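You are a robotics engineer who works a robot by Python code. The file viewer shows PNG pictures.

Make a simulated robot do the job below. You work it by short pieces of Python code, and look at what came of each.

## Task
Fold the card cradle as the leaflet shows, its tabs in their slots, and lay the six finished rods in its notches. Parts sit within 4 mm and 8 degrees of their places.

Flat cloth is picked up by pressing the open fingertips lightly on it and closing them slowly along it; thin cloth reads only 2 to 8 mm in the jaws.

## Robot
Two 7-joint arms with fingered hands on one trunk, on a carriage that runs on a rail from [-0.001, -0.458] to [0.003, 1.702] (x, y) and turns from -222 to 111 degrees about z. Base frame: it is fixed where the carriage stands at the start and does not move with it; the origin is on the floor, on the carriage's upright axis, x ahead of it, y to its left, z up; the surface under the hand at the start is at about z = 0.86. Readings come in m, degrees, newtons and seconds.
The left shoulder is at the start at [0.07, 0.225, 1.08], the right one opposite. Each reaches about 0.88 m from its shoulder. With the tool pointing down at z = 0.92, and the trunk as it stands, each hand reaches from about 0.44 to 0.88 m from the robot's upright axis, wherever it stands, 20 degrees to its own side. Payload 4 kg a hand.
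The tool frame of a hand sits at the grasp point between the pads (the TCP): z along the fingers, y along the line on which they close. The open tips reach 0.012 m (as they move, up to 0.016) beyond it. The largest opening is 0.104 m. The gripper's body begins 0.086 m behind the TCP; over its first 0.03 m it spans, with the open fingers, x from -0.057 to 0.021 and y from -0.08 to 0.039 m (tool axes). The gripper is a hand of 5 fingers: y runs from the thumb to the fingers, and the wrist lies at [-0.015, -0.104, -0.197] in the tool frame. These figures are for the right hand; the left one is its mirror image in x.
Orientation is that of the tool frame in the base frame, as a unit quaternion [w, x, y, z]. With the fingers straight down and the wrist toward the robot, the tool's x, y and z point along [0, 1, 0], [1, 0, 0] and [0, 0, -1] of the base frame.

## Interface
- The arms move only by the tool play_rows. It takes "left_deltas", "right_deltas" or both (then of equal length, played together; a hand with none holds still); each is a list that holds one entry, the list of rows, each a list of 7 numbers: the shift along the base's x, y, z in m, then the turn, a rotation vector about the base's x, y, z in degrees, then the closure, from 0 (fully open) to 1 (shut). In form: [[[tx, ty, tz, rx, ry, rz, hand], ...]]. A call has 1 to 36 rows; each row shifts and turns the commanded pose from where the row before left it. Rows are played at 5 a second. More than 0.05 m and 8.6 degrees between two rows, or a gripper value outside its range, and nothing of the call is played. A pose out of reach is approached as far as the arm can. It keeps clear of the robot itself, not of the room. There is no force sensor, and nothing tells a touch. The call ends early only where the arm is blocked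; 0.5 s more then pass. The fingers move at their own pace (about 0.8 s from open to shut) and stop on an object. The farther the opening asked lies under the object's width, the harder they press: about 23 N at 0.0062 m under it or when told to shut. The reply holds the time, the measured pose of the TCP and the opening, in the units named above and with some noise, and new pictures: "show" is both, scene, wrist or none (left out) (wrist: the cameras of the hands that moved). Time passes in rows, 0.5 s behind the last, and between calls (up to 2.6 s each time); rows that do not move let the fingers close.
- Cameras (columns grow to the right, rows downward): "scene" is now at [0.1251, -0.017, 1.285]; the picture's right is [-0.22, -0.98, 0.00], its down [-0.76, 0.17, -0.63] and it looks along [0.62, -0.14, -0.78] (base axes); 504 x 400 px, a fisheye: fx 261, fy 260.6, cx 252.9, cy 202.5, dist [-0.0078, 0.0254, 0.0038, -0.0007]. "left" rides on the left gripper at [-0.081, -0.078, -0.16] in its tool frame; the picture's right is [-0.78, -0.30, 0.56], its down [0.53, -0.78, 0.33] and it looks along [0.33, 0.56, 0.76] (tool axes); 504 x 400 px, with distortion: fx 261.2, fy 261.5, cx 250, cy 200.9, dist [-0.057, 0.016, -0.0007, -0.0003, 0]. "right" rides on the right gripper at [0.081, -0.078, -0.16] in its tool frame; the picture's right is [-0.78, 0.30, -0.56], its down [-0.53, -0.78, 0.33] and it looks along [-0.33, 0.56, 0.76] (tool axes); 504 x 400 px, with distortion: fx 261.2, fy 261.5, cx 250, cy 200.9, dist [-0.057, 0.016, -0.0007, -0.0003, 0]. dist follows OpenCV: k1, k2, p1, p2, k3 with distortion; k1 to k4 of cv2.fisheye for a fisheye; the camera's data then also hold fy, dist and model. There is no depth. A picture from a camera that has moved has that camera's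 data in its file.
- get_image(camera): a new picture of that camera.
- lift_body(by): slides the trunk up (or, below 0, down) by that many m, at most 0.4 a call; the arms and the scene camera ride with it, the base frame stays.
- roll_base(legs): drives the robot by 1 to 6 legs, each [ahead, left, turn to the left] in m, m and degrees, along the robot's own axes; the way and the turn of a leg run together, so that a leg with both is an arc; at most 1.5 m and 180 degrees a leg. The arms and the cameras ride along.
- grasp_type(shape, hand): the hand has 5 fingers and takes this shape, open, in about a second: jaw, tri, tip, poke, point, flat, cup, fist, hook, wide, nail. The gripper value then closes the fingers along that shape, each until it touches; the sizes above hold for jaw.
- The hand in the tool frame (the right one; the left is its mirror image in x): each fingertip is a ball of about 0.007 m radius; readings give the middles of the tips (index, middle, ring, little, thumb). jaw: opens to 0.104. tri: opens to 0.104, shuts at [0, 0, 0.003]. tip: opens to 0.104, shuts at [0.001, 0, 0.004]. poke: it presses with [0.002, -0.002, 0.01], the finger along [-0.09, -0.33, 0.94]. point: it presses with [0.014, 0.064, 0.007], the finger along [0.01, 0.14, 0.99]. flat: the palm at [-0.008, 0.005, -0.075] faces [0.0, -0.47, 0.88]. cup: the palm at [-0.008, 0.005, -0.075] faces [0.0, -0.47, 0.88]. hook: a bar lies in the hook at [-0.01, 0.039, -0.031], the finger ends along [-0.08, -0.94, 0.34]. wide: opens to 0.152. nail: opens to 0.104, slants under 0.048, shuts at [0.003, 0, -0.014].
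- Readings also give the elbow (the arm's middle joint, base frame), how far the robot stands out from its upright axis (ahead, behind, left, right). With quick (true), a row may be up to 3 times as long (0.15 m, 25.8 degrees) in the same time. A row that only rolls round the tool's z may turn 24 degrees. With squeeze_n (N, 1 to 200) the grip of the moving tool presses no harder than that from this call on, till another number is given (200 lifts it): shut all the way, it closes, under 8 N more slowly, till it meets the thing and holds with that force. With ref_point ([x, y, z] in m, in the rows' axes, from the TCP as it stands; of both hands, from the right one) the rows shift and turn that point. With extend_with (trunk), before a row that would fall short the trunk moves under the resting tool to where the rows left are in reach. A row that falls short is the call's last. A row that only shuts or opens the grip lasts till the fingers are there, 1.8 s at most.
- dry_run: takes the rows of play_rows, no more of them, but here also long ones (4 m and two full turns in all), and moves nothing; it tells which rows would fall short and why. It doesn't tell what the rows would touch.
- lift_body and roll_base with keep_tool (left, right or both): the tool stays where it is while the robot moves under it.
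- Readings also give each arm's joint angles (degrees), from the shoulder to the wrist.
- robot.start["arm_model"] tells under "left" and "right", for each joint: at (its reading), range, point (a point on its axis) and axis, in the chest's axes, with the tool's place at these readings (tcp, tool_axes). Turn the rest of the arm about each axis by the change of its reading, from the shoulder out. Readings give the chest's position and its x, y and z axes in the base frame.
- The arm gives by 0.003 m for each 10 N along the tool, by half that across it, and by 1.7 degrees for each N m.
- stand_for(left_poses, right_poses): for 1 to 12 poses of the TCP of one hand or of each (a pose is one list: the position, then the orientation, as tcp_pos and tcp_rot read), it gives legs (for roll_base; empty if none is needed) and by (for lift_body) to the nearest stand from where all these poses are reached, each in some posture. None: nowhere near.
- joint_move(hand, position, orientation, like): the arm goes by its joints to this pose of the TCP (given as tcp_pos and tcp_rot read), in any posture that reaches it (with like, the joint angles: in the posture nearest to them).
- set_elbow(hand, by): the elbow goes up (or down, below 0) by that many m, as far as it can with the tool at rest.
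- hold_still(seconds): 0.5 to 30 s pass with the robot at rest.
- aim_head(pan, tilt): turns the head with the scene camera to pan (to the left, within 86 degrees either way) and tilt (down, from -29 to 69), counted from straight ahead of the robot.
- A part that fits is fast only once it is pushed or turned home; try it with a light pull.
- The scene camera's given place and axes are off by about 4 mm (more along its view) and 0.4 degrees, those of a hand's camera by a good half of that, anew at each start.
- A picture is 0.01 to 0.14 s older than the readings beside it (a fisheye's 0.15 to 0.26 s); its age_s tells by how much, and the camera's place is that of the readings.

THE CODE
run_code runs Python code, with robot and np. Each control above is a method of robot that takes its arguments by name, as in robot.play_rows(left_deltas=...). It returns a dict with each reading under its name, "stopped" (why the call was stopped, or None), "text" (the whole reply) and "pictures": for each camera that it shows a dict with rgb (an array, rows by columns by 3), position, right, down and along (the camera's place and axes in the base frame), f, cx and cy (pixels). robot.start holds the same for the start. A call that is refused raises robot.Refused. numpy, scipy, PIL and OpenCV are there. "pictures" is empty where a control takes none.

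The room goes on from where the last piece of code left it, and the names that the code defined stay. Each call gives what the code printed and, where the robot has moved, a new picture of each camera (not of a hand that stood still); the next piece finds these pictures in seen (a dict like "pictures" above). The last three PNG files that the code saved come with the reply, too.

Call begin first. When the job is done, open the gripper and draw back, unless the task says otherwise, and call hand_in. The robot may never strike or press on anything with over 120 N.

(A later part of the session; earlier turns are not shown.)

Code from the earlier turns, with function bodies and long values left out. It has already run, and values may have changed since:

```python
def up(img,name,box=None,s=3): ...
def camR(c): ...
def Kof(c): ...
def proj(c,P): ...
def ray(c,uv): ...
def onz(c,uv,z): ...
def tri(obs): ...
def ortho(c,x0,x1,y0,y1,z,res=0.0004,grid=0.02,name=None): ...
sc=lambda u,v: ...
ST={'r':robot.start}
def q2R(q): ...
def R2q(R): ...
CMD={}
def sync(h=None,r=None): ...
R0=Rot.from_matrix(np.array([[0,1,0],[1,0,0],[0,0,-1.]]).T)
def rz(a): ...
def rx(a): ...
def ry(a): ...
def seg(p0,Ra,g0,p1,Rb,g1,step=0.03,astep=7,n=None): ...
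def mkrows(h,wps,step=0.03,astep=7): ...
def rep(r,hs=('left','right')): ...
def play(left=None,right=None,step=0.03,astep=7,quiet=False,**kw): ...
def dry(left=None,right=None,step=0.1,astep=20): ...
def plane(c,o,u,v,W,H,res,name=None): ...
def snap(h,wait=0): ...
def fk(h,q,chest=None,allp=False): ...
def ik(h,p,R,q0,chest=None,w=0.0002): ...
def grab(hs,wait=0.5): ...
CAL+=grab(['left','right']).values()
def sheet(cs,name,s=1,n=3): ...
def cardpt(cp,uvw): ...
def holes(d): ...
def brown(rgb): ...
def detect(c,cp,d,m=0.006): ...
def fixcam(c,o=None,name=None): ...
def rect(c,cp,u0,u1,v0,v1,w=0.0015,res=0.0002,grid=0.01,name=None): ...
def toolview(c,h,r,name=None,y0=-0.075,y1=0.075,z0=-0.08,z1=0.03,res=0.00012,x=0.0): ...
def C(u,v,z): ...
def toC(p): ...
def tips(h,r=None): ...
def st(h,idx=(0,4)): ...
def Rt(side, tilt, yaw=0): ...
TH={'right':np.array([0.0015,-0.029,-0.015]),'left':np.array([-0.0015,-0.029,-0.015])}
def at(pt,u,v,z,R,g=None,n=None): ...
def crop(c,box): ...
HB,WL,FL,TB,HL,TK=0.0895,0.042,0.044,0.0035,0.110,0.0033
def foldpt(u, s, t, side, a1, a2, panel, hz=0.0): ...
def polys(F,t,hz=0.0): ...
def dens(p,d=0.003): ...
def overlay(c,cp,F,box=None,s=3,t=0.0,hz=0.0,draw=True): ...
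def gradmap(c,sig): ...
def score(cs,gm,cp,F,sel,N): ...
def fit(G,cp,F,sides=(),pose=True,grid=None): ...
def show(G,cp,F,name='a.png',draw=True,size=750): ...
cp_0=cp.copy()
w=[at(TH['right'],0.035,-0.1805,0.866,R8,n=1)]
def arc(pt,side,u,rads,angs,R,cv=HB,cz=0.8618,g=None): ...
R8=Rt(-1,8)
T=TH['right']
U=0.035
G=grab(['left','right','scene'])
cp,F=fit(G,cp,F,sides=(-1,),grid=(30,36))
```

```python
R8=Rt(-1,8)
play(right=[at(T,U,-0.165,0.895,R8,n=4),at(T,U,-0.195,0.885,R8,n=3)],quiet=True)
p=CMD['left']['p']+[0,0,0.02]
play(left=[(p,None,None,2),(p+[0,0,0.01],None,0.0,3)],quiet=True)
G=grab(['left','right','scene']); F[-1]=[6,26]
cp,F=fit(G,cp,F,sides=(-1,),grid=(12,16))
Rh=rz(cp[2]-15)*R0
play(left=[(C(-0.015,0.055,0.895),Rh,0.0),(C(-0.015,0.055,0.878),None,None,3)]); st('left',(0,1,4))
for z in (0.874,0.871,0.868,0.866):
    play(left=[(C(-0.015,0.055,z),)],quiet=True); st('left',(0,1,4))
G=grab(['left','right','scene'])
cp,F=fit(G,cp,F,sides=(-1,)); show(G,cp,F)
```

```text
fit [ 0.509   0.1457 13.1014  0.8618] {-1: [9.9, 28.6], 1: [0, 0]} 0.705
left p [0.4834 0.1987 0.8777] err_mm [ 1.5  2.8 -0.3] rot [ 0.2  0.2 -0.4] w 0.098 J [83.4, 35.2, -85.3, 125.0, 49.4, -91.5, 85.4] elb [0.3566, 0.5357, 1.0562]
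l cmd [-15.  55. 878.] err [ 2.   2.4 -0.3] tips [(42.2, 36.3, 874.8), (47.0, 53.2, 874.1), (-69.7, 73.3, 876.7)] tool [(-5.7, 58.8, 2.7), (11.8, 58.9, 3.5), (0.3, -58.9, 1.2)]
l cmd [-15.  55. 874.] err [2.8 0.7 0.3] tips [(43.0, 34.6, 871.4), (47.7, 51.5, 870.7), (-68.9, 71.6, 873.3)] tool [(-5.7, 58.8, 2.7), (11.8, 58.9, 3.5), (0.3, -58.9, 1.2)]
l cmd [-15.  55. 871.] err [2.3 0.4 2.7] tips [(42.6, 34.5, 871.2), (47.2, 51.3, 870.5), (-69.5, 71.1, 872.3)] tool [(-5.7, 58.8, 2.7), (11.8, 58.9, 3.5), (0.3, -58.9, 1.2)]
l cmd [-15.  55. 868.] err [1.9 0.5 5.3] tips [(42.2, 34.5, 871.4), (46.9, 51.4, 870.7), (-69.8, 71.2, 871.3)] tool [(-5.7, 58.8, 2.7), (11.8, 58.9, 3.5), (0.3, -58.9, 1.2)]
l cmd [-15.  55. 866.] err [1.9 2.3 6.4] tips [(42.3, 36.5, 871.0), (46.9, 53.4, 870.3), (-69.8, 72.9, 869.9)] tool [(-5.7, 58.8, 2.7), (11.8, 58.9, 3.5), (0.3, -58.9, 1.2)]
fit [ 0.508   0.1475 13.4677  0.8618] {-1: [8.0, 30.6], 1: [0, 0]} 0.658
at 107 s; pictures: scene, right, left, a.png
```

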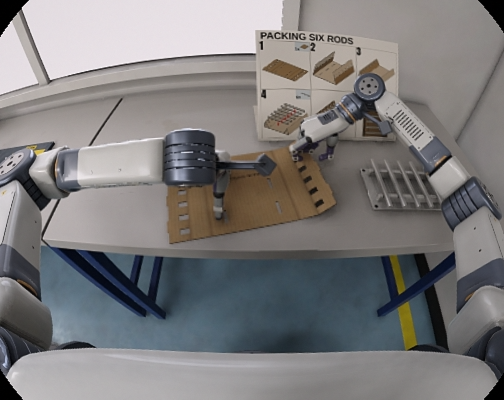

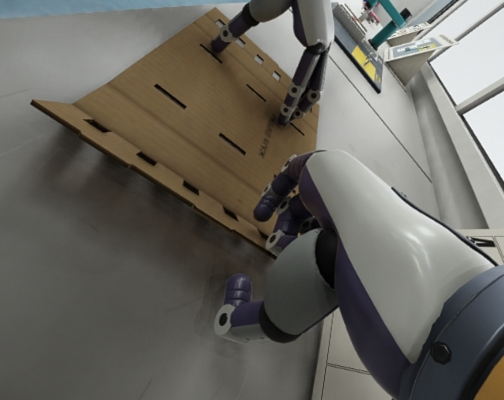

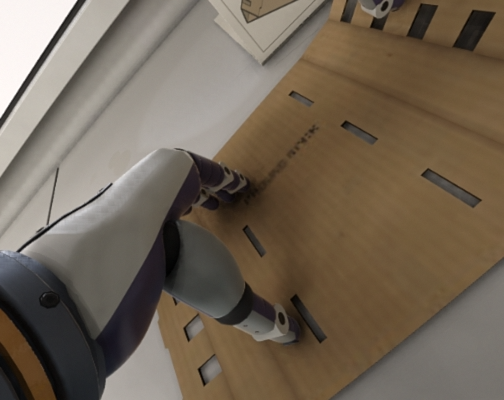

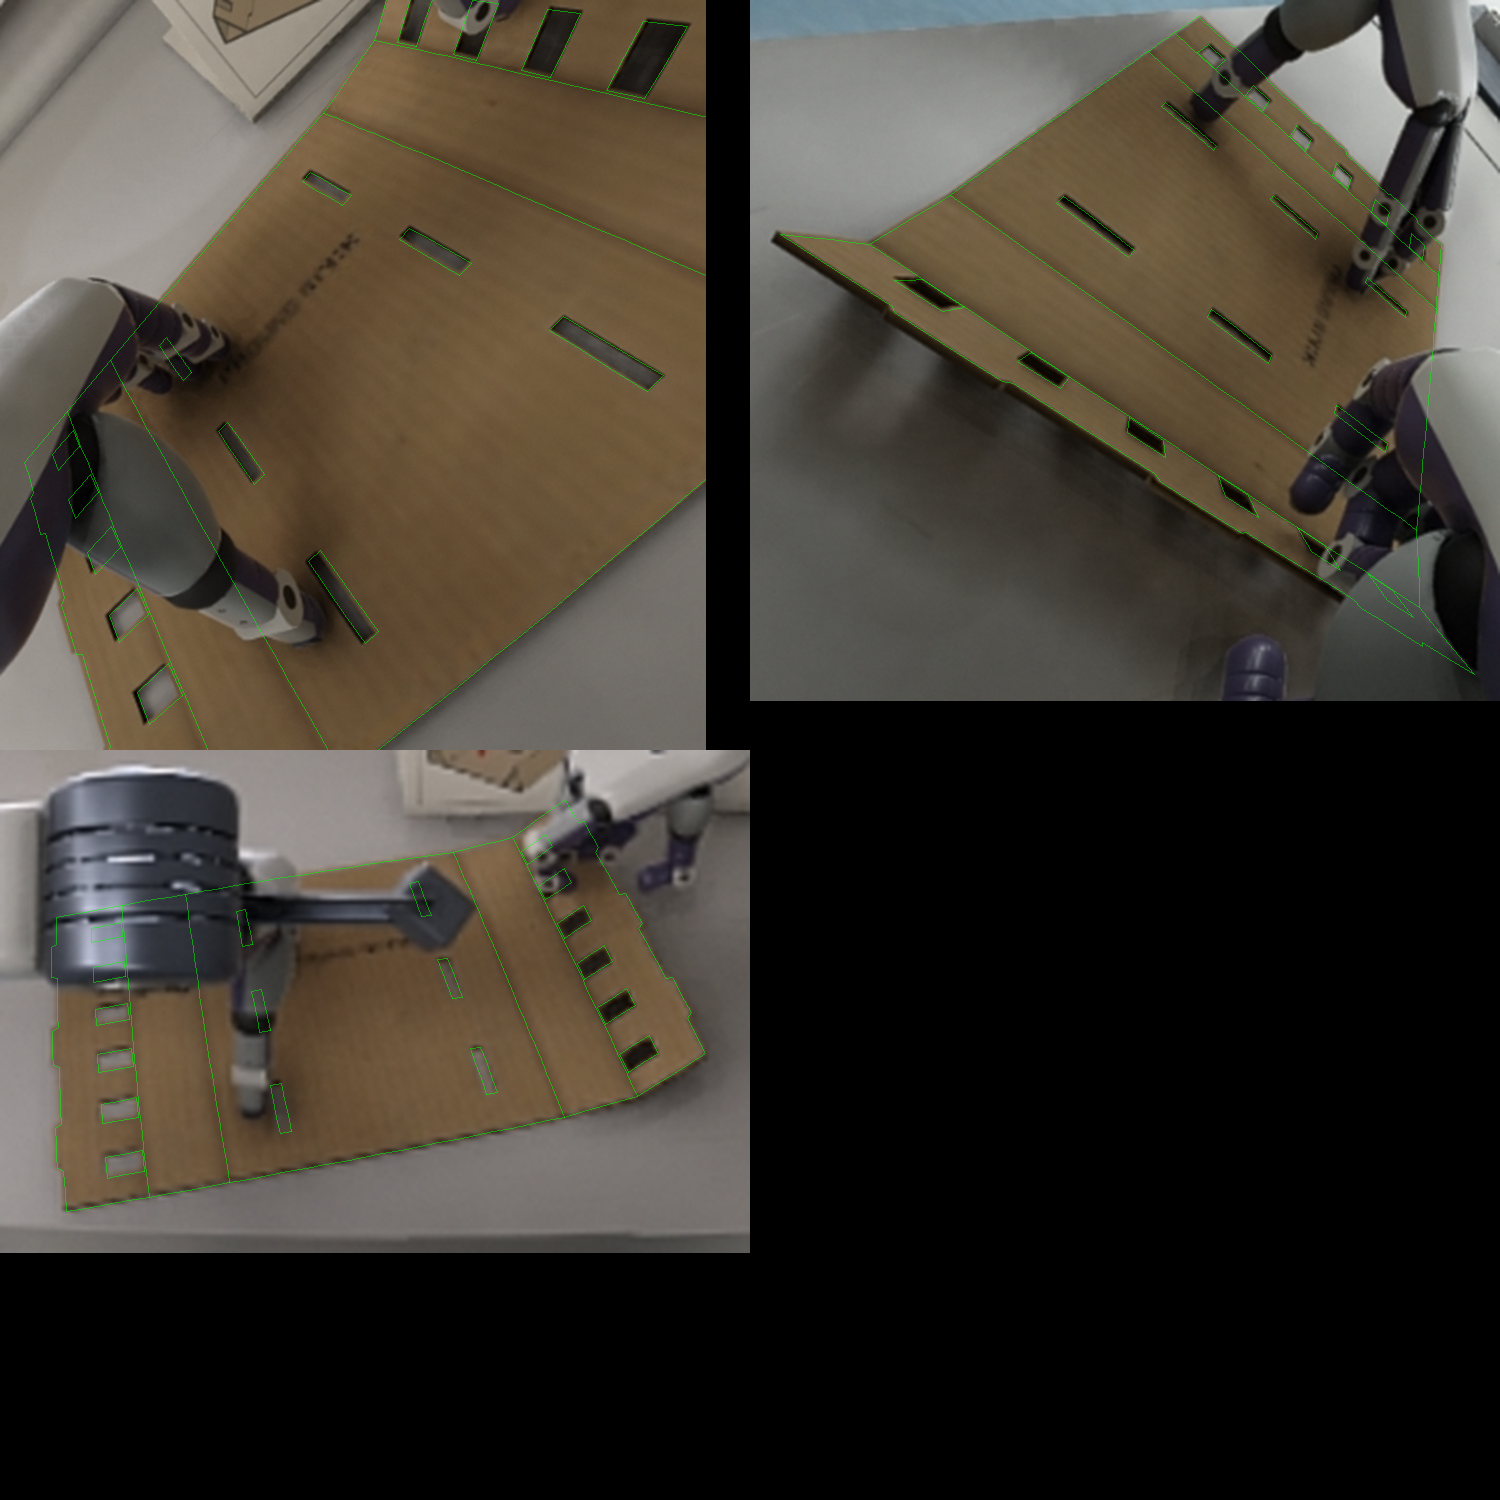

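```python
R10=Rt(-1,10)
play(right=[at(T,0.0,-0.215,0.94,R10)],quiet=True)
ST['r']=robot.grasp_type(shape='jaw',hand='right'); CMD['right']['g']=0.0
r=play(right=[(None,None,0.5,3),(None,None,0.5,2)],quiet=True); print(r['right_fingertips'],r['right_gripper_width'])
TJ=np.array(r['right_fingertips'][4])
def ball(side,a1,a2,s,u=0,t=-0.00865,panel=2):
    p=foldpt(u,s,t,side,a1,a2,panel); return float(p[0]),float(p[1]),float(p[2]+0.8618)
path=[(9,30),(10,38),(12,46),(15,52),(20,56)]+[(a,58) for a in np.arange(26,61,6)]
s0=0.043
def roll(path,s0,phi0): return [s0-0.007*np.radians(a+b-phi0) for a,b in path]
ss=roll(path,s0,39)
for (a,b),s in zip(path,ss): print(a,b,round(s,4),np.round(ball(-1,a,b,s),4))
b0=ball(-1,9,30,s0)
play(right=[at(TJ,0,b0[1]-0.018,b0[2]+0.02,R10),at(TJ,0,b0[1]-0.015,b0[2]-0.004,R10,n=3),at(TJ,0,b0[1]-0.004,b0[2]-0.003,R10,n=2)],quiet=True); st('right')
play(right=[at(TJ,*ball(-1,a,b,s),R10,n=1) for (a,b),s in zip(path,ss)],quiet=True)
G=grab(['left','right','scene']); F[-1]=[56,58]
cp,F=fit(G,cp,F,sides=(-1,),grid=(30,32)); show(G,cp,F); st('right')
```

```text
[[0.0058, 0.0332, 0.0042], [-0.0107, 0.0332, 0.0036], [-0.027, 0.033, -0.0001], [-0.0423, 0.0362, -0.0121], [0.001, -0.0337, 0.0029]] 0.051
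9 30 0.043 [ 0.     -0.1698  0.8887]
10 38 0.0419 [ 0.     -0.1653  0.8944]
12 46 0.0407 [ 0.     -0.1595  0.9004]
15 52 0.0396 [ 0.     -0.1535  0.9057]
20 56 0.0385 [ 0.     -0.1467  0.9114]
26 58 0.0375 [ 0.     -0.1398  0.9166]
32 58 0.0368 [ 0.     -0.1338  0.9208]
38 58 0.036 [ 0.     -0.1274  0.9244]
44 58 0.0353 [ 0.     -0.1208  0.9273]
50 58 0.0346 [ 0.     -0.114   0.9295]
56 58 0.0338 [ 0.     -0.1071  0.931 ]
r cmd [   1.  -141.2  894.4] err [-0.8  2.5  0.2] tips [(-5.6, -105.2, 896.2), (1.8, -172.4, 885.4)] tool [(5.8, 33.2, 4.2), (-1.5, -34.8, 3.3)]
fit [ 0.5075  0.1477 13.0698  0.8618] {-1: [51.4, 63.9], 1: [0, 0]} 0.667
r cmd [  1.9 -74.7 939.8] err [0.4 1.3 1.1] tips [(-3.6, -40.0, 942.5), (2.6, -104.8, 932.8)] tool [(5.8, 33.2, 4.2), (0.0, -32.3, 2.6)]
at 120 s; pictures: scene, right, a.png
```

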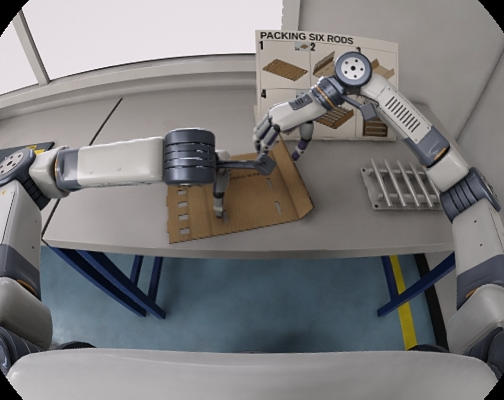

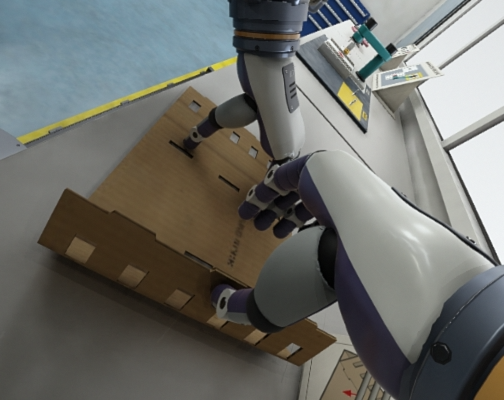

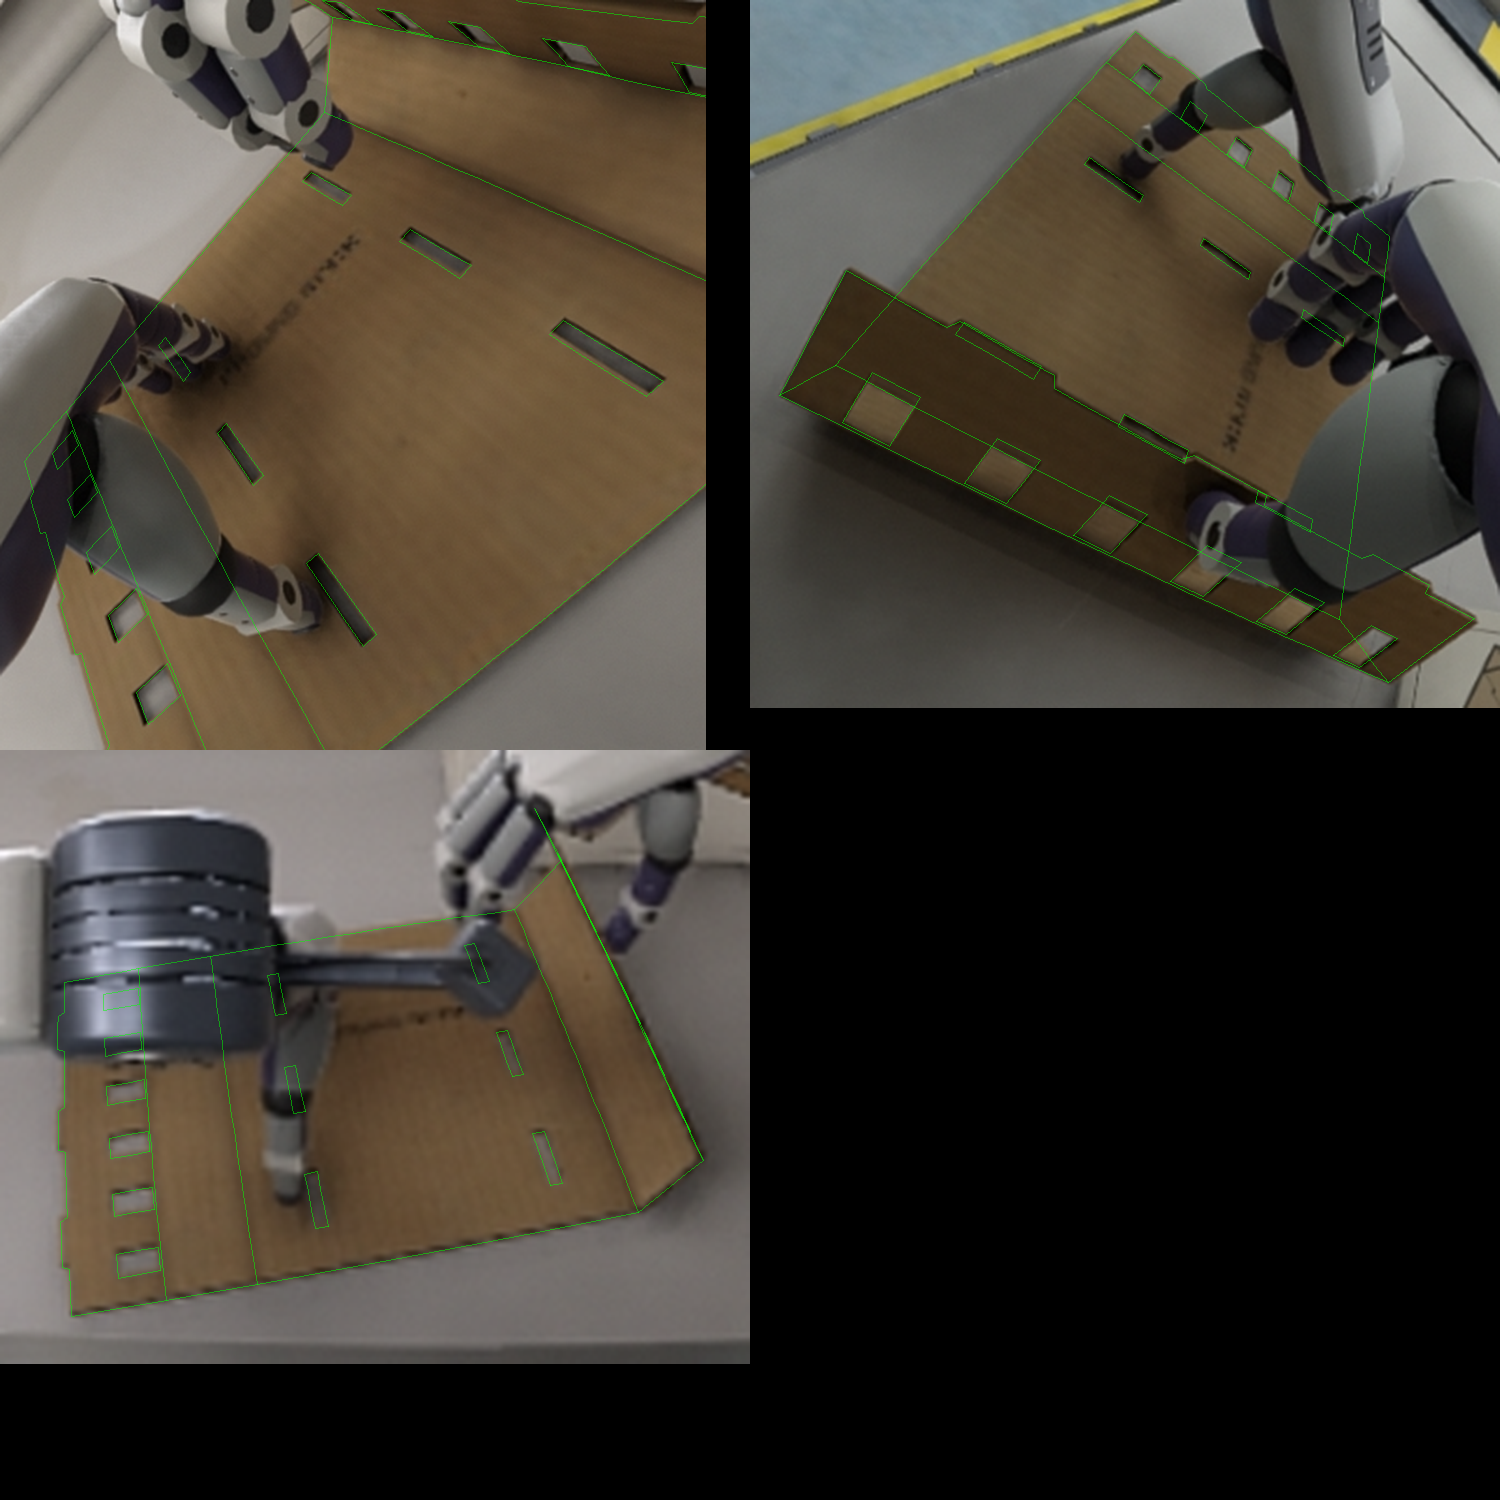

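```python
path=[(a,64) for a in np.arange(55,104,6)]
tl=np.linspace(12,26,len(path))
ss=[0.0338-0.007*np.radians(a+b-115-(t-10)) for (a,b),t in zip(path,tl)]
w=[at(TJ,*ball(-1,a,b,s),Rt(-1,t),n=1) for (a,b),s,t in zip(path,ss,tl)]
print(dry(right=w)['text'])
play(right=w,quiet=True)
G=grab(['left','right','scene']); F[-1]=[100,64]
cp,F=fit(G,cp,F,sides=(-1,),grid=(24,24)); show(G,cp,F); st('right')
```

```text
every row is in reach
right fingertips at the last pose, as now bent (base frame): [[0.501, 0.154, 0.947], [0.517, 0.158, 0.947], [0.533, 0.16, 0.95], [0.548, 0.161, 0.962], [0.52, 0.096, 0.918]]
fit [ 0.5084  0.1472 13.2568  0.8618] {-1: [93.8, 78.5], 1: [0, 0]} 0.646
r cmd [  0.1 -23.7 935.1] err [ 1.1  1.4 -0. ] tips [(-4.7, 9.5, 945.6), (0.5, -51.5, 917.9)] tool [(5.8, 33.2, 4.2), (0.7, -33.8, 2.9)]
at 126 s; pictures: scene, right, a.png
```

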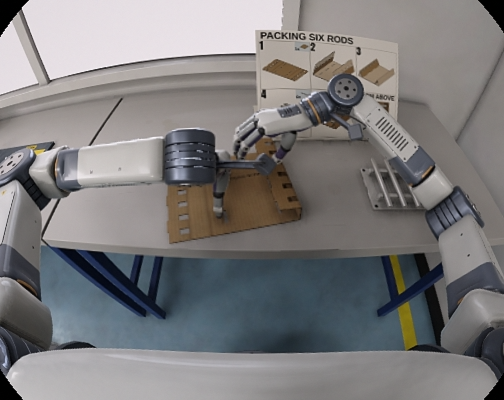

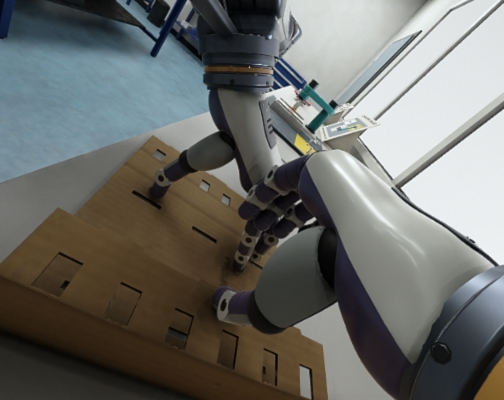

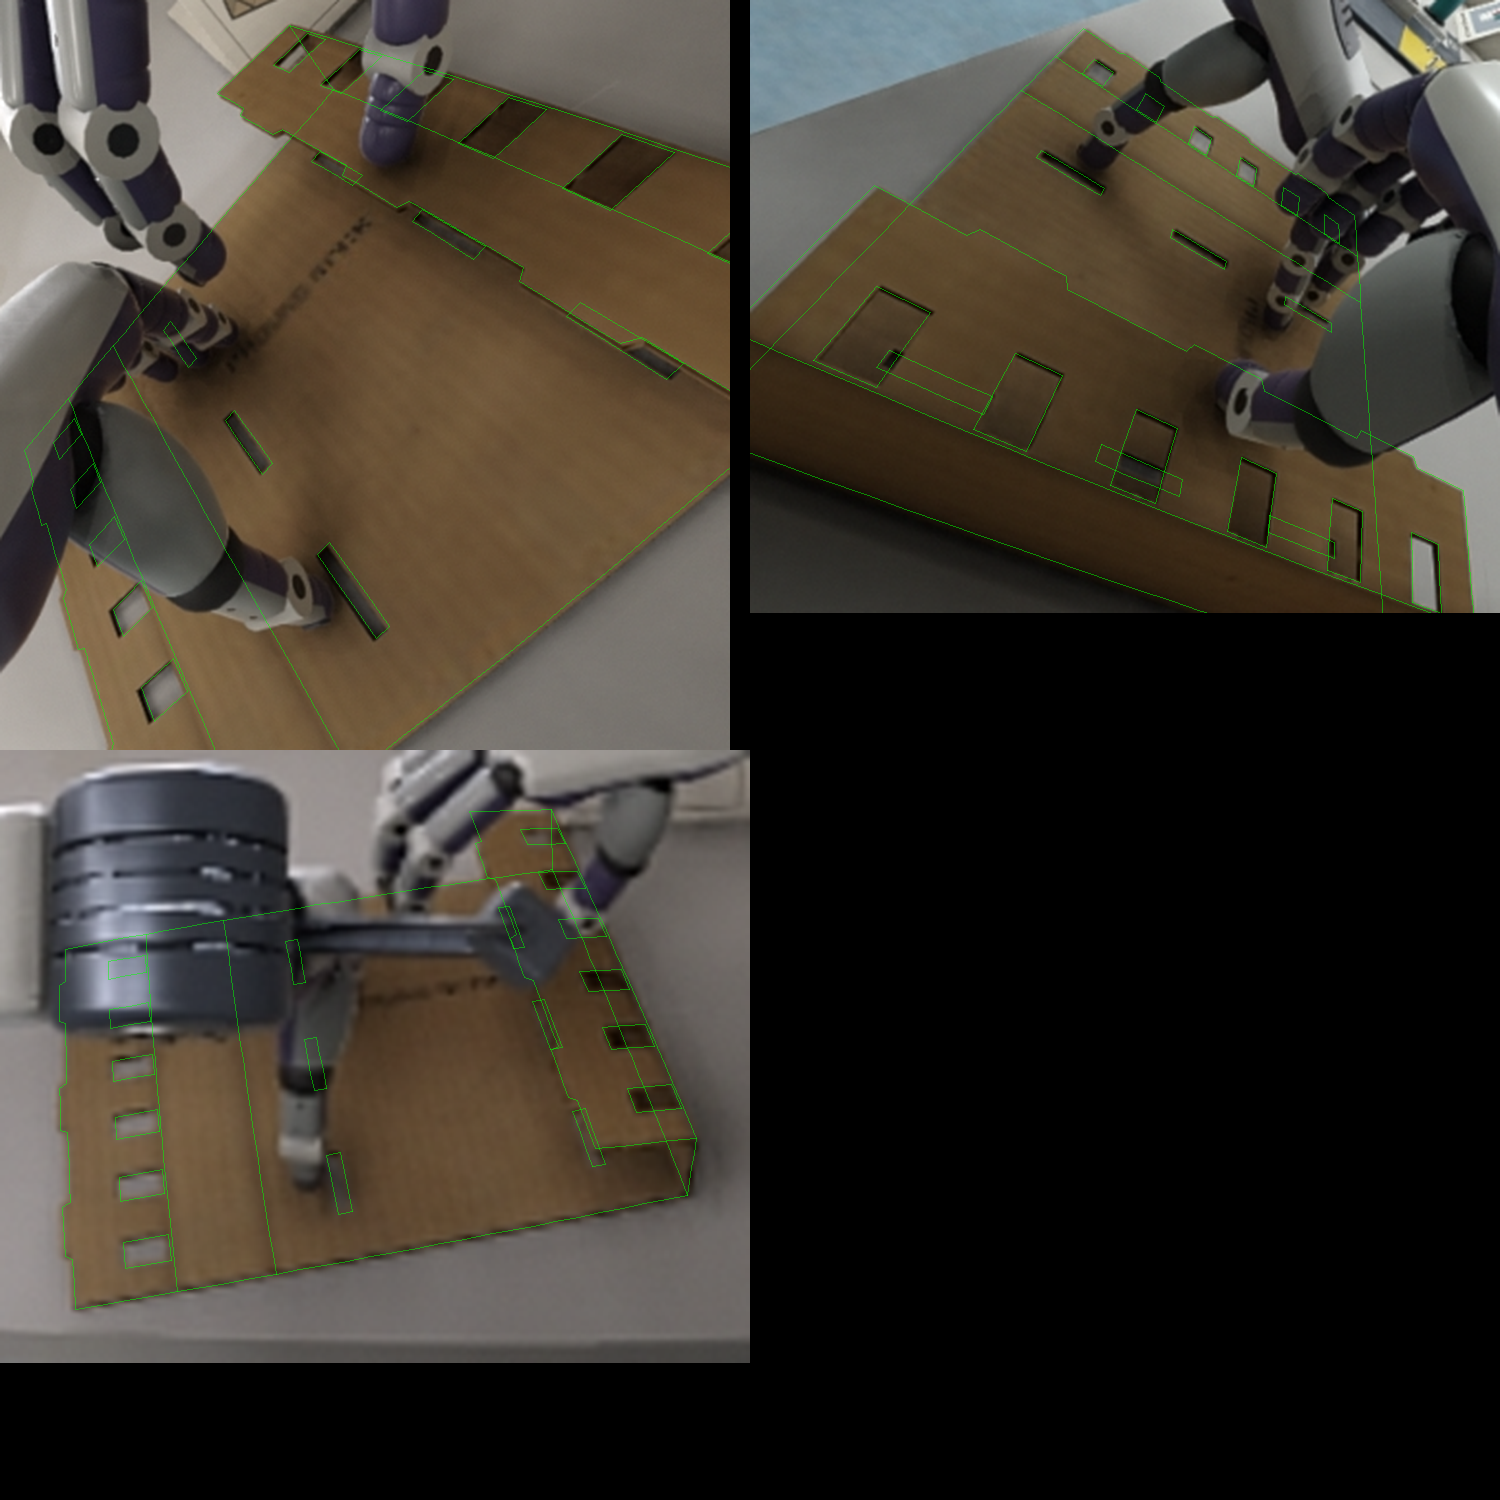

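```python
R26=Rt(-1,26)
play(right=[at(TJ,0,-0.060,0.935,R26,n=3),at(TJ,0,-0.080,0.955,R26,n=4),at(TJ,0,-0.11,0.975,R26,n=4),at(TJ,0,-0.16,0.985,Rt(-1,10),n=4)],quiet=True)
G=grab(['left','right','scene'],1.5); F[-1]=[75,45]
cp,F=fit(G,cp,F,sides=(-1,),grid=(33,28)); show(G,cp,F); st('right')
```

```text
fit [ 0.5079  0.1471 13.1359  0.8618] {-1: [65.4, 63.7], 1: [0, 0]} 0.691
r cmd [   1.8 -127.3  993.7] err [-0.3  1.8  0.5] tips [(-4.2, -92.0, 995.8), (1.2, -159.0, 985.3)] tool [(5.8, 33.2, 4.2), (0.2, -34.6, 3.0)]
at 135 s; pictures: scene, right, a.png
```

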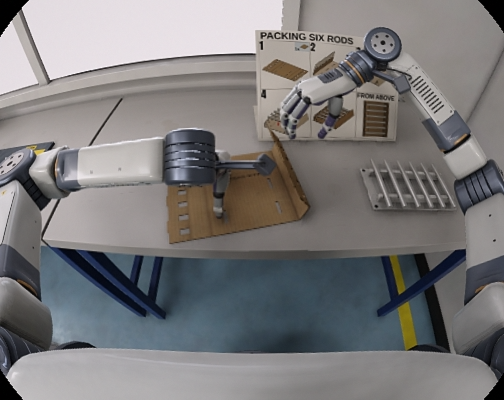

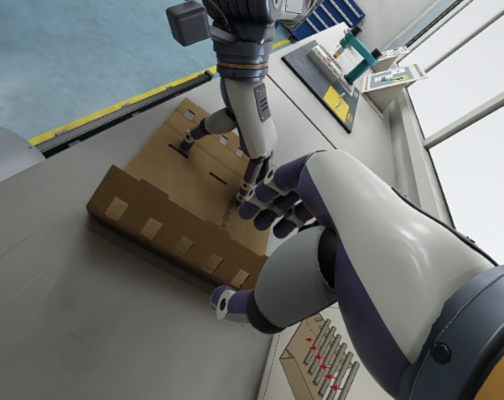

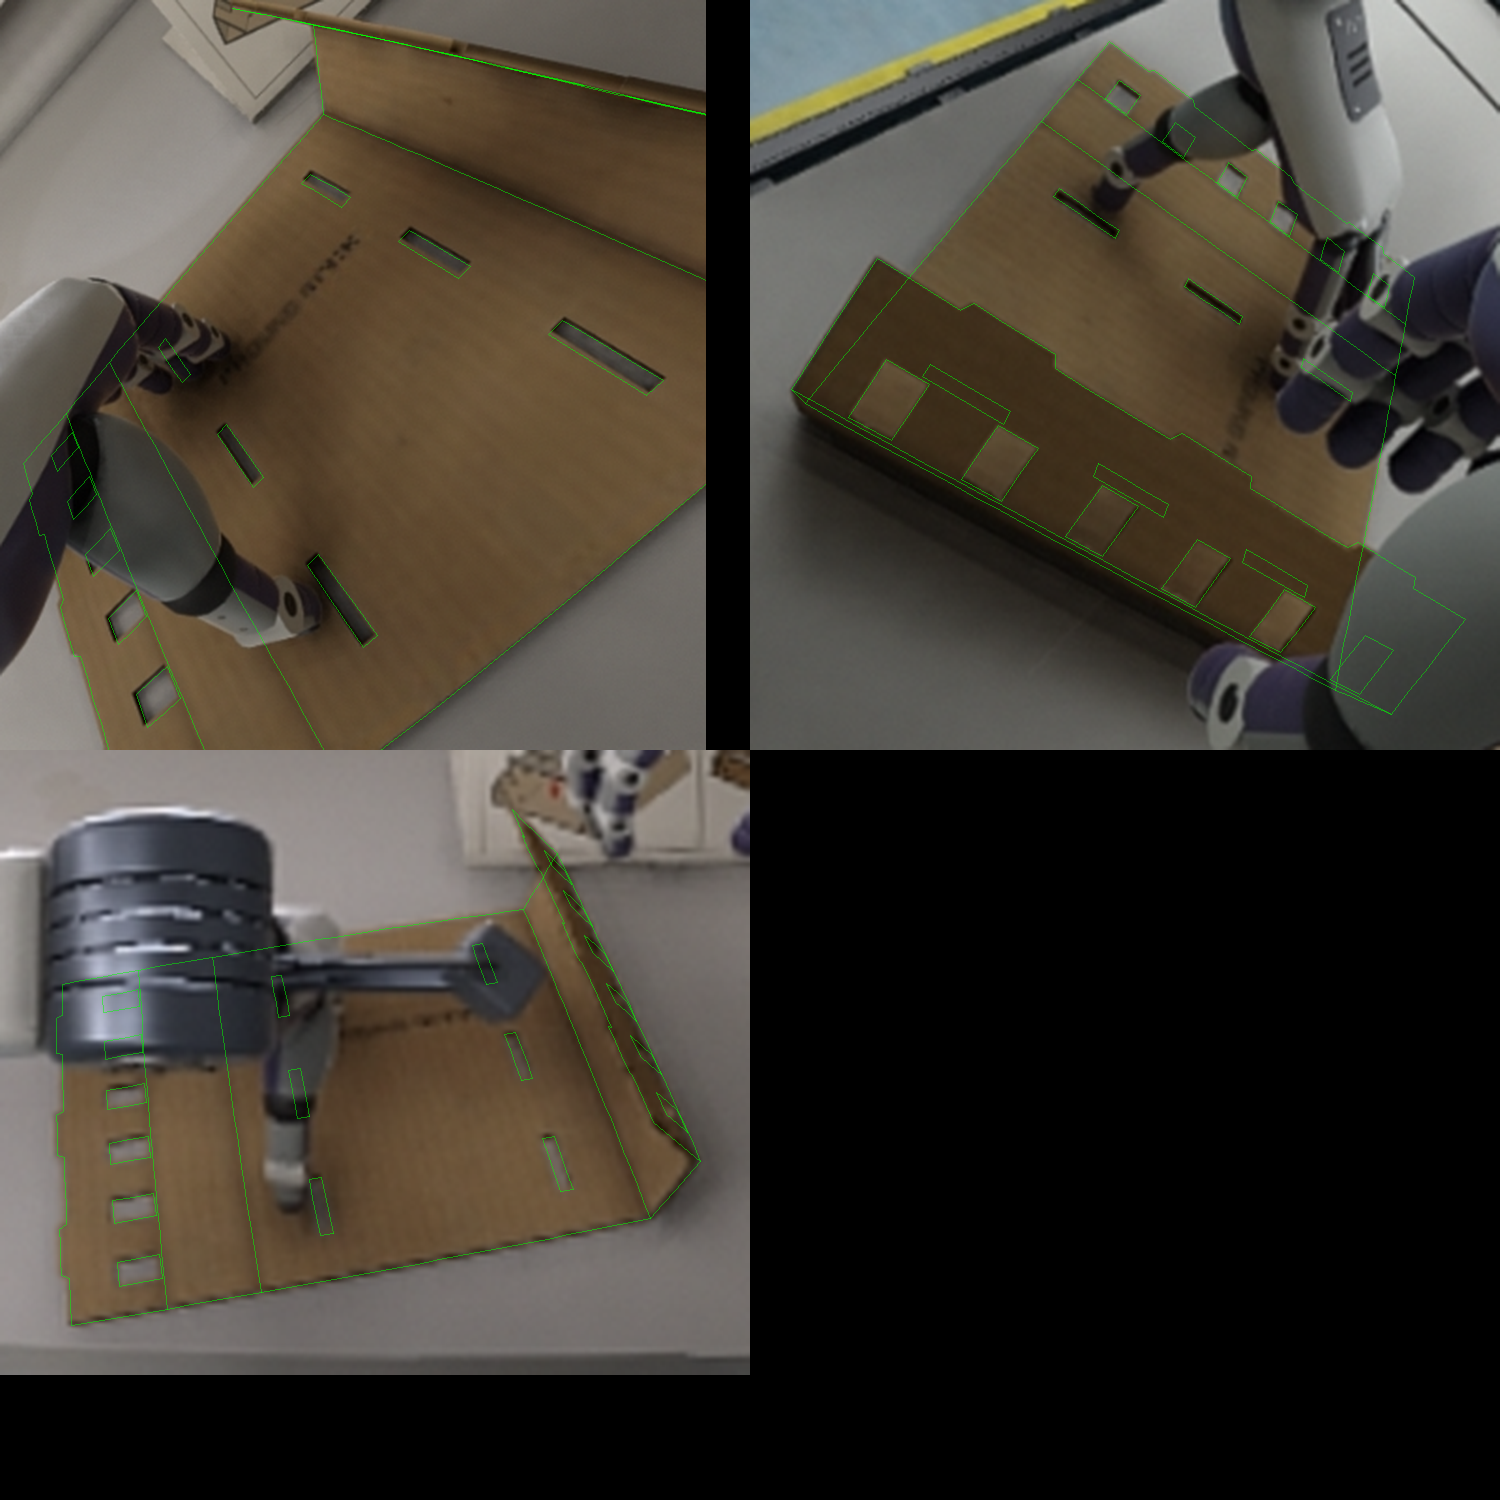

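```python
p=CMD['left']['p']
play(left=[(p+[0,0,0.012],None,None,3),(p+[0,0,0.06],),(C(0.035,0.17,0.95),Rt(1,8))],quiet=True)
ST['r']=robot.grasp_type(shape='nail',hand='left'); CMD['left']['g']=0
r=play(left=[(None,None,0.6,3),(None,None,0.6,2)],quiet=True); print(r['left_fingertips'])
Rh=rz(cp[2]+20)*R0
w=[(C(-0.065,-0.05,0.995),Rh,0.45),(C(-0.065,0.0,0.99),),(C(-0.065,0.0,0.90),)]
print(dry(right=w+[(C(-0.065,0.0,0.865),)])['text'])
play(right=w)
G=grab(['left','right','scene']); cp,F=fit(G,cp,F,sides=(-1,)); show(G,cp,F); st('right',(0,1,4))
```

```text
[[-0.0005, 0.0283, -0.0135], [0.0087, -0.0035, -0.047], [0.0256, -0.0069, -0.0558], [0.0357, -0.009, -0.0627], [-0.0012, -0.0283, -0.0141]]
every row is in reach
right fingertips at the last pose, as now bent (base frame): [[0.468, 0.156, 0.861], [0.477, 0.141, 0.861], [0.486, 0.128, 0.865], [0.497, 0.117, 0.877], [0.415, 0.114, 0.862]]
right p [0.4431 0.1317 0.8997] err_mm [-1.5 -0.6 -0.3] rot [-0.   0.2 -0.1] w 0.0569 J [83.4, 31.5, -79.4, 126.4, 57.5, -80.8, 61.4] elb [0.3689, -0.2532, 1.0473]
fit [ 0.5078  0.1476 13.3344  0.8618] {-1: [66.9, 61.0], 1: [0, 0]} 0.692
r cmd [-65.   -0.3 900. ] err [-1.6 -0.2 -0.2] tips [(-36.2, 17.5, 895.6), (-30.7, 1.7, 896.5), (-101.8, -13.1, 896.8)] tool [(6.7, 34.8, 4.1), (-10.0, 34.6, 3.2), (0.0, -37.3, 3.1)]
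at 150 s; pictures: scene, right, left, a.png
```

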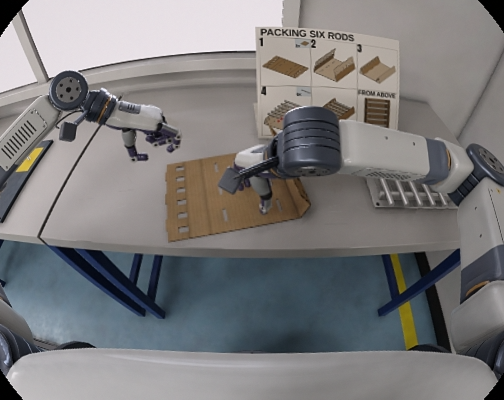

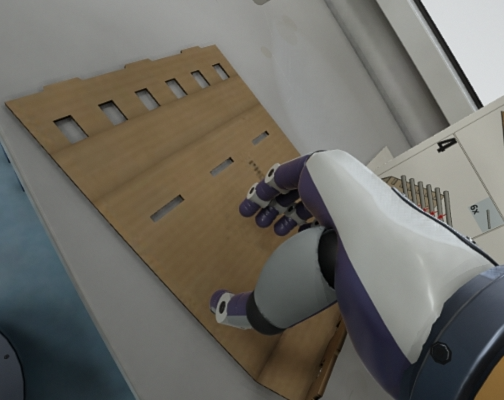

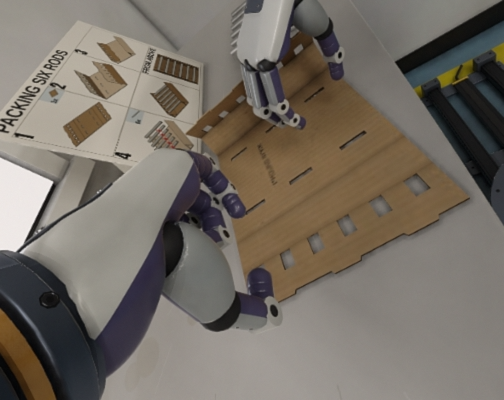

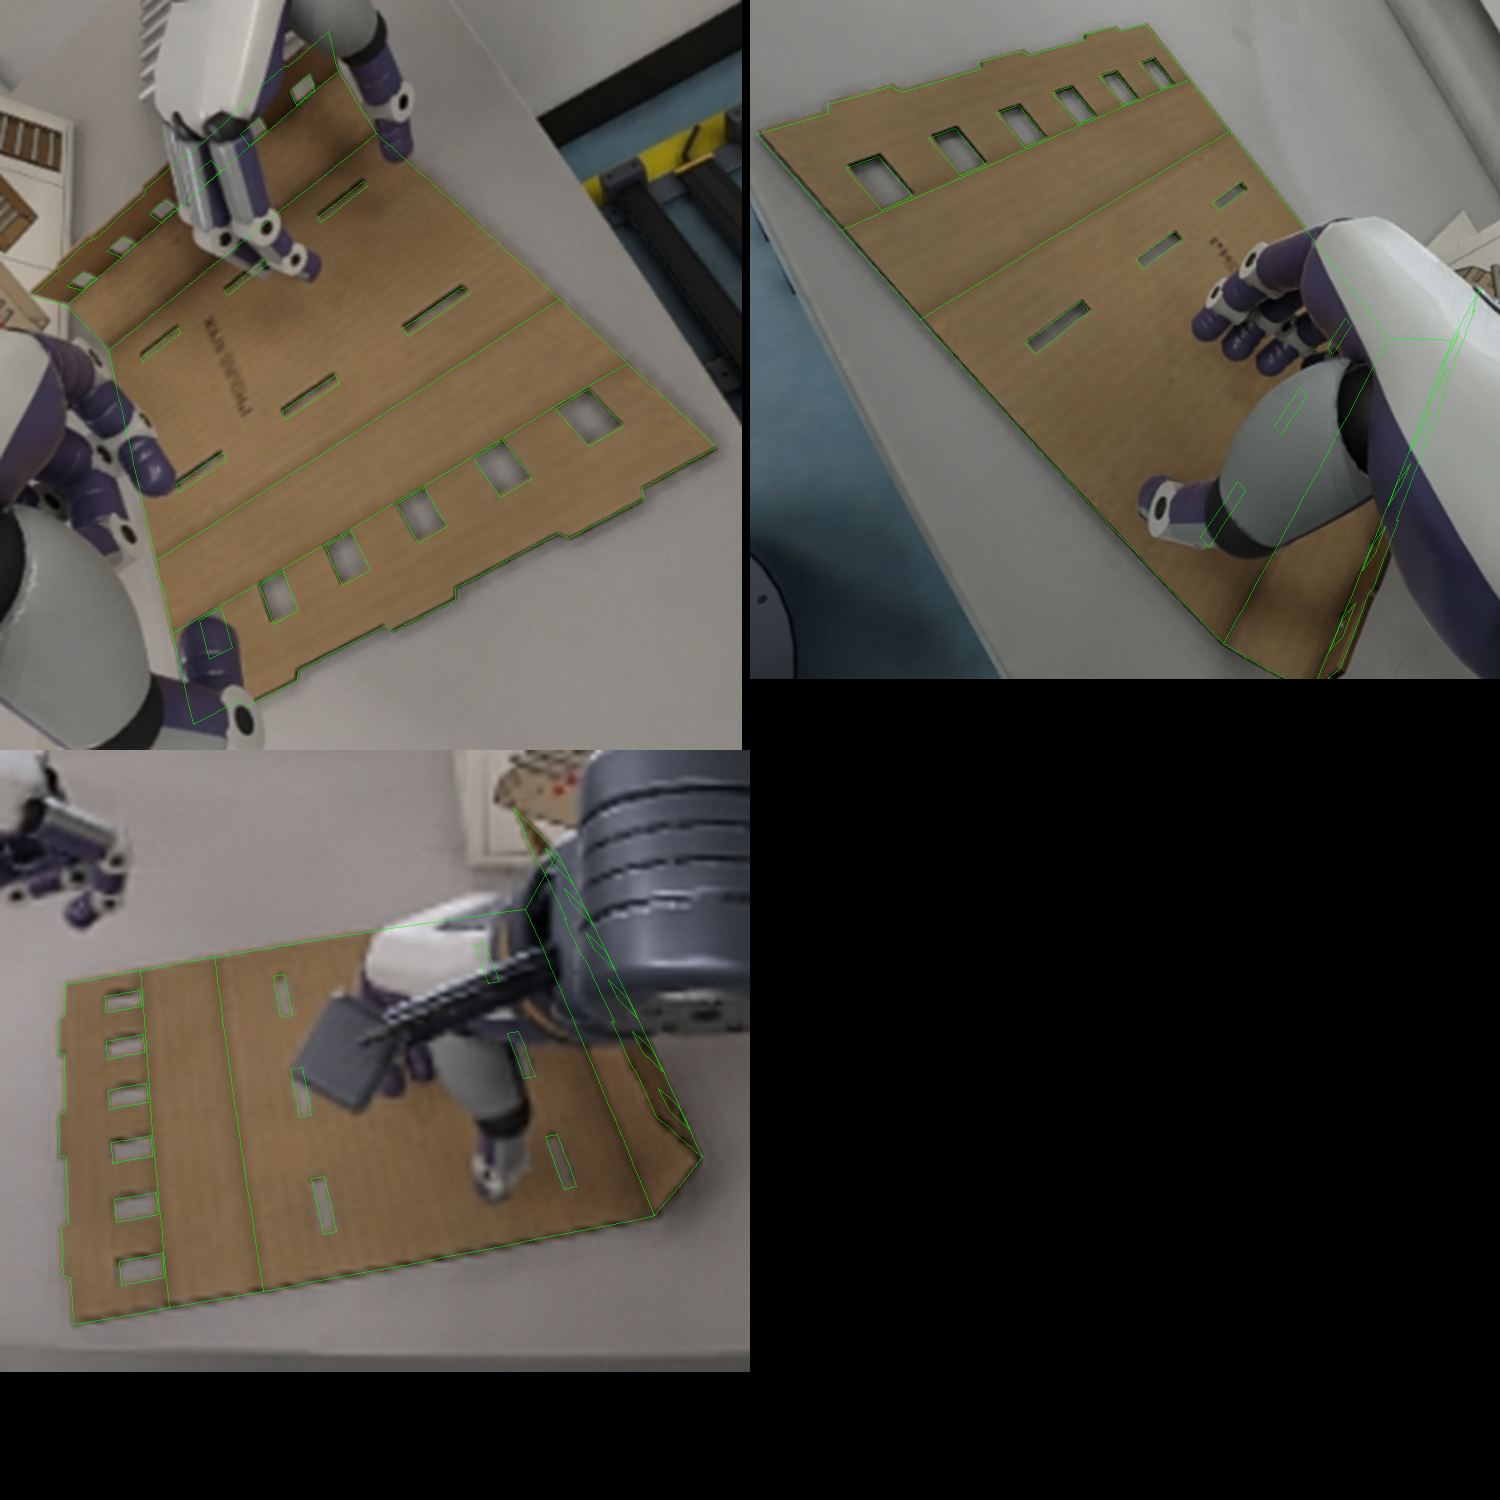

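```python
play(right=[(C(-0.057,0.0,0.89),),(C(-0.057,0.0,0.877),None,None,2),(C(-0.057,0.0,0.866),None,None,4)],quiet=True); st('right',(0,1,4))
TL=np.array(ST['r']['left_fingertips'][4]); L8=Rt(1,8); U=-0.035
play(left=[at(TL,U,0.192,0.90,L8),at(TL,U,0.192,0.876,L8,n=3)],quiet=True); st('left')
for z in (0.870,0.867,0.865,0.8635):
    play(left=[at(TL,U,0.192,z,L8)],quiet=True); st('left')
G=grab(['left','right','scene']); cp,F=fit(G,cp,F,sides=(-1,)); st('left')
```

```text
r cmd [-57.  -0. 866.] err [-0.5  0.9  8.4] tips [(-27.1, 17.9, 870.2), (-21.5, 3.1, 871.3), (-92.0, -12.1, 871.3)] tool [(5.8, 34.3, 4.3), (-10.0, 34.6, 3.2), (-0.6, -36.9, 3.0)]
l cmd [-33.7 161.1 865. ] err [ 0.7  2.6 -0.5] tips [(-33.7, 137.6, 881.8), (-34.1, 194.6, 875.5)] tool [(-0.5, 28.3, -13.5), (-1.3, -29.1, -15.2)]
l cmd [-33.7 161.1 859. ] err [ 0.9  2.5 -1.1] tips [(-33.6, 137.4, 875.2), (-33.9, 194.5, 868.9)] tool [(-0.5, 28.3, -13.5), (-1.3, -29.1, -15.2)]
l cmd [-33.7 161.1 856. ] err [0.6 2.6 1.3] tips [(-33.8, 137.5, 874.5), (-34.3, 194.6, 868.4)] tool [(-0.5, 28.3, -13.5), (-1.3, -29.1, -15.2)]
l cmd [-33.7 161.1 854. ] err [1.  2.6 3. ] tips [(-33.4, 137.4, 874.2), (-33.0, 192.9, 867.3)] tool [(-0.5, 28.3, -13.5), (-0.4, -27.6, -14.2)]
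l cmd [-33.7 161.1 852.5] err [1.1 2.5 4.4] tips [(-33.2, 137.3, 874.0), (-32.9, 192.8, 867.4)] tool [(-0.5, 28.3, -13.5), (-0.4, -27.6, -14.2)]
fit [ 0.5072  0.1472 13.1662  0.8618] {-1: [65.3, 64.4], 1: [0, 0]} 0.614
l cmd [-33.4 161.2 852.5] err [1.  2.5 4.4] tips [(-33.0, 137.4, 874.0), (-34.0, 193.3, 867.8)] tool [(-0.5, 28.3, -13.5), (-1.6, -28.0, -14.7)]
at 158 s; pictures: scene, right, left
```

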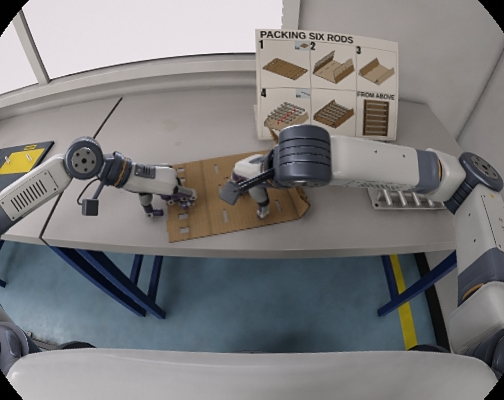

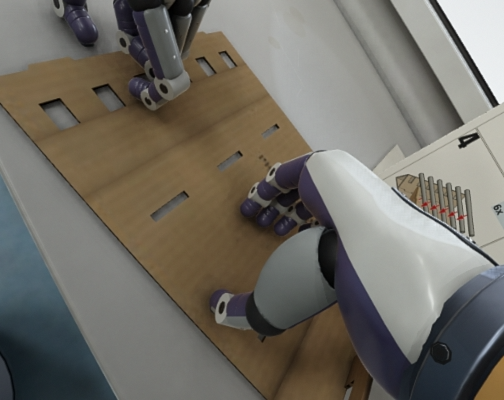

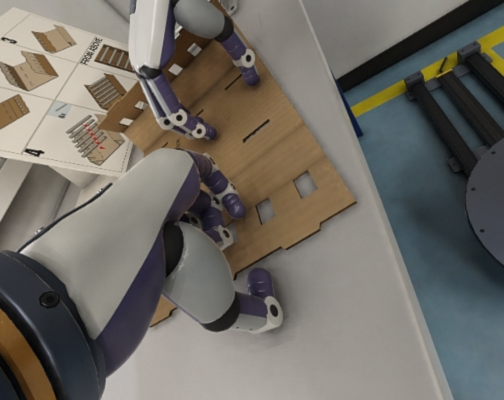

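```python
L8=Rt(1,8); ims=[]
for v in (0.186,0.182,0.180,0.178):
    r=play(left=[at(TL,U,v,0.8665,L8)],quiet=True,show='wrist'); st('left'); ims.append(crop(r['pictures']['left'],(190,170,370,340)))
sheet(ims,'a.png',3,n=2)
```

```text
l cmd [-33.7 155.1 855.5] err [0.6 1.8 1.9] tips [(-33.7, 130.6, 874.6), (-33.7, 188.7, 866.7)] tool [(-0.5, 28.3, -13.5), (-0.7, -30.3, -13.5)]
l cmd [-33.7 151.1 855.5] err [1.1 2.6 1.6] tips [(-33.2, 127.4, 874.3), (-33.2, 184.4, 868.2)] tool [(-0.5, 28.3, -13.5), (-0.7, -29.0, -15.2)]
l cmd [-33.7 149.1 855.5] err [1.3 2.9 1.8] tips [(-33.0, 125.7, 874.5), (-33.0, 182.7, 868.5)] tool [(-0.5, 28.3, -13.5), (-0.7, -29.0, -15.2)]
l cmd [-33.7 147.1 855.5] err [1.2 5.3 1.8] tips [(-33.1, 126.1, 874.5), (-34.0, 184.6, 868.1)] tool [(-0.5, 28.3, -13.5), (-1.5, -30.5, -15.1)]
at 161 s; pictures: scene, left, a.png
```

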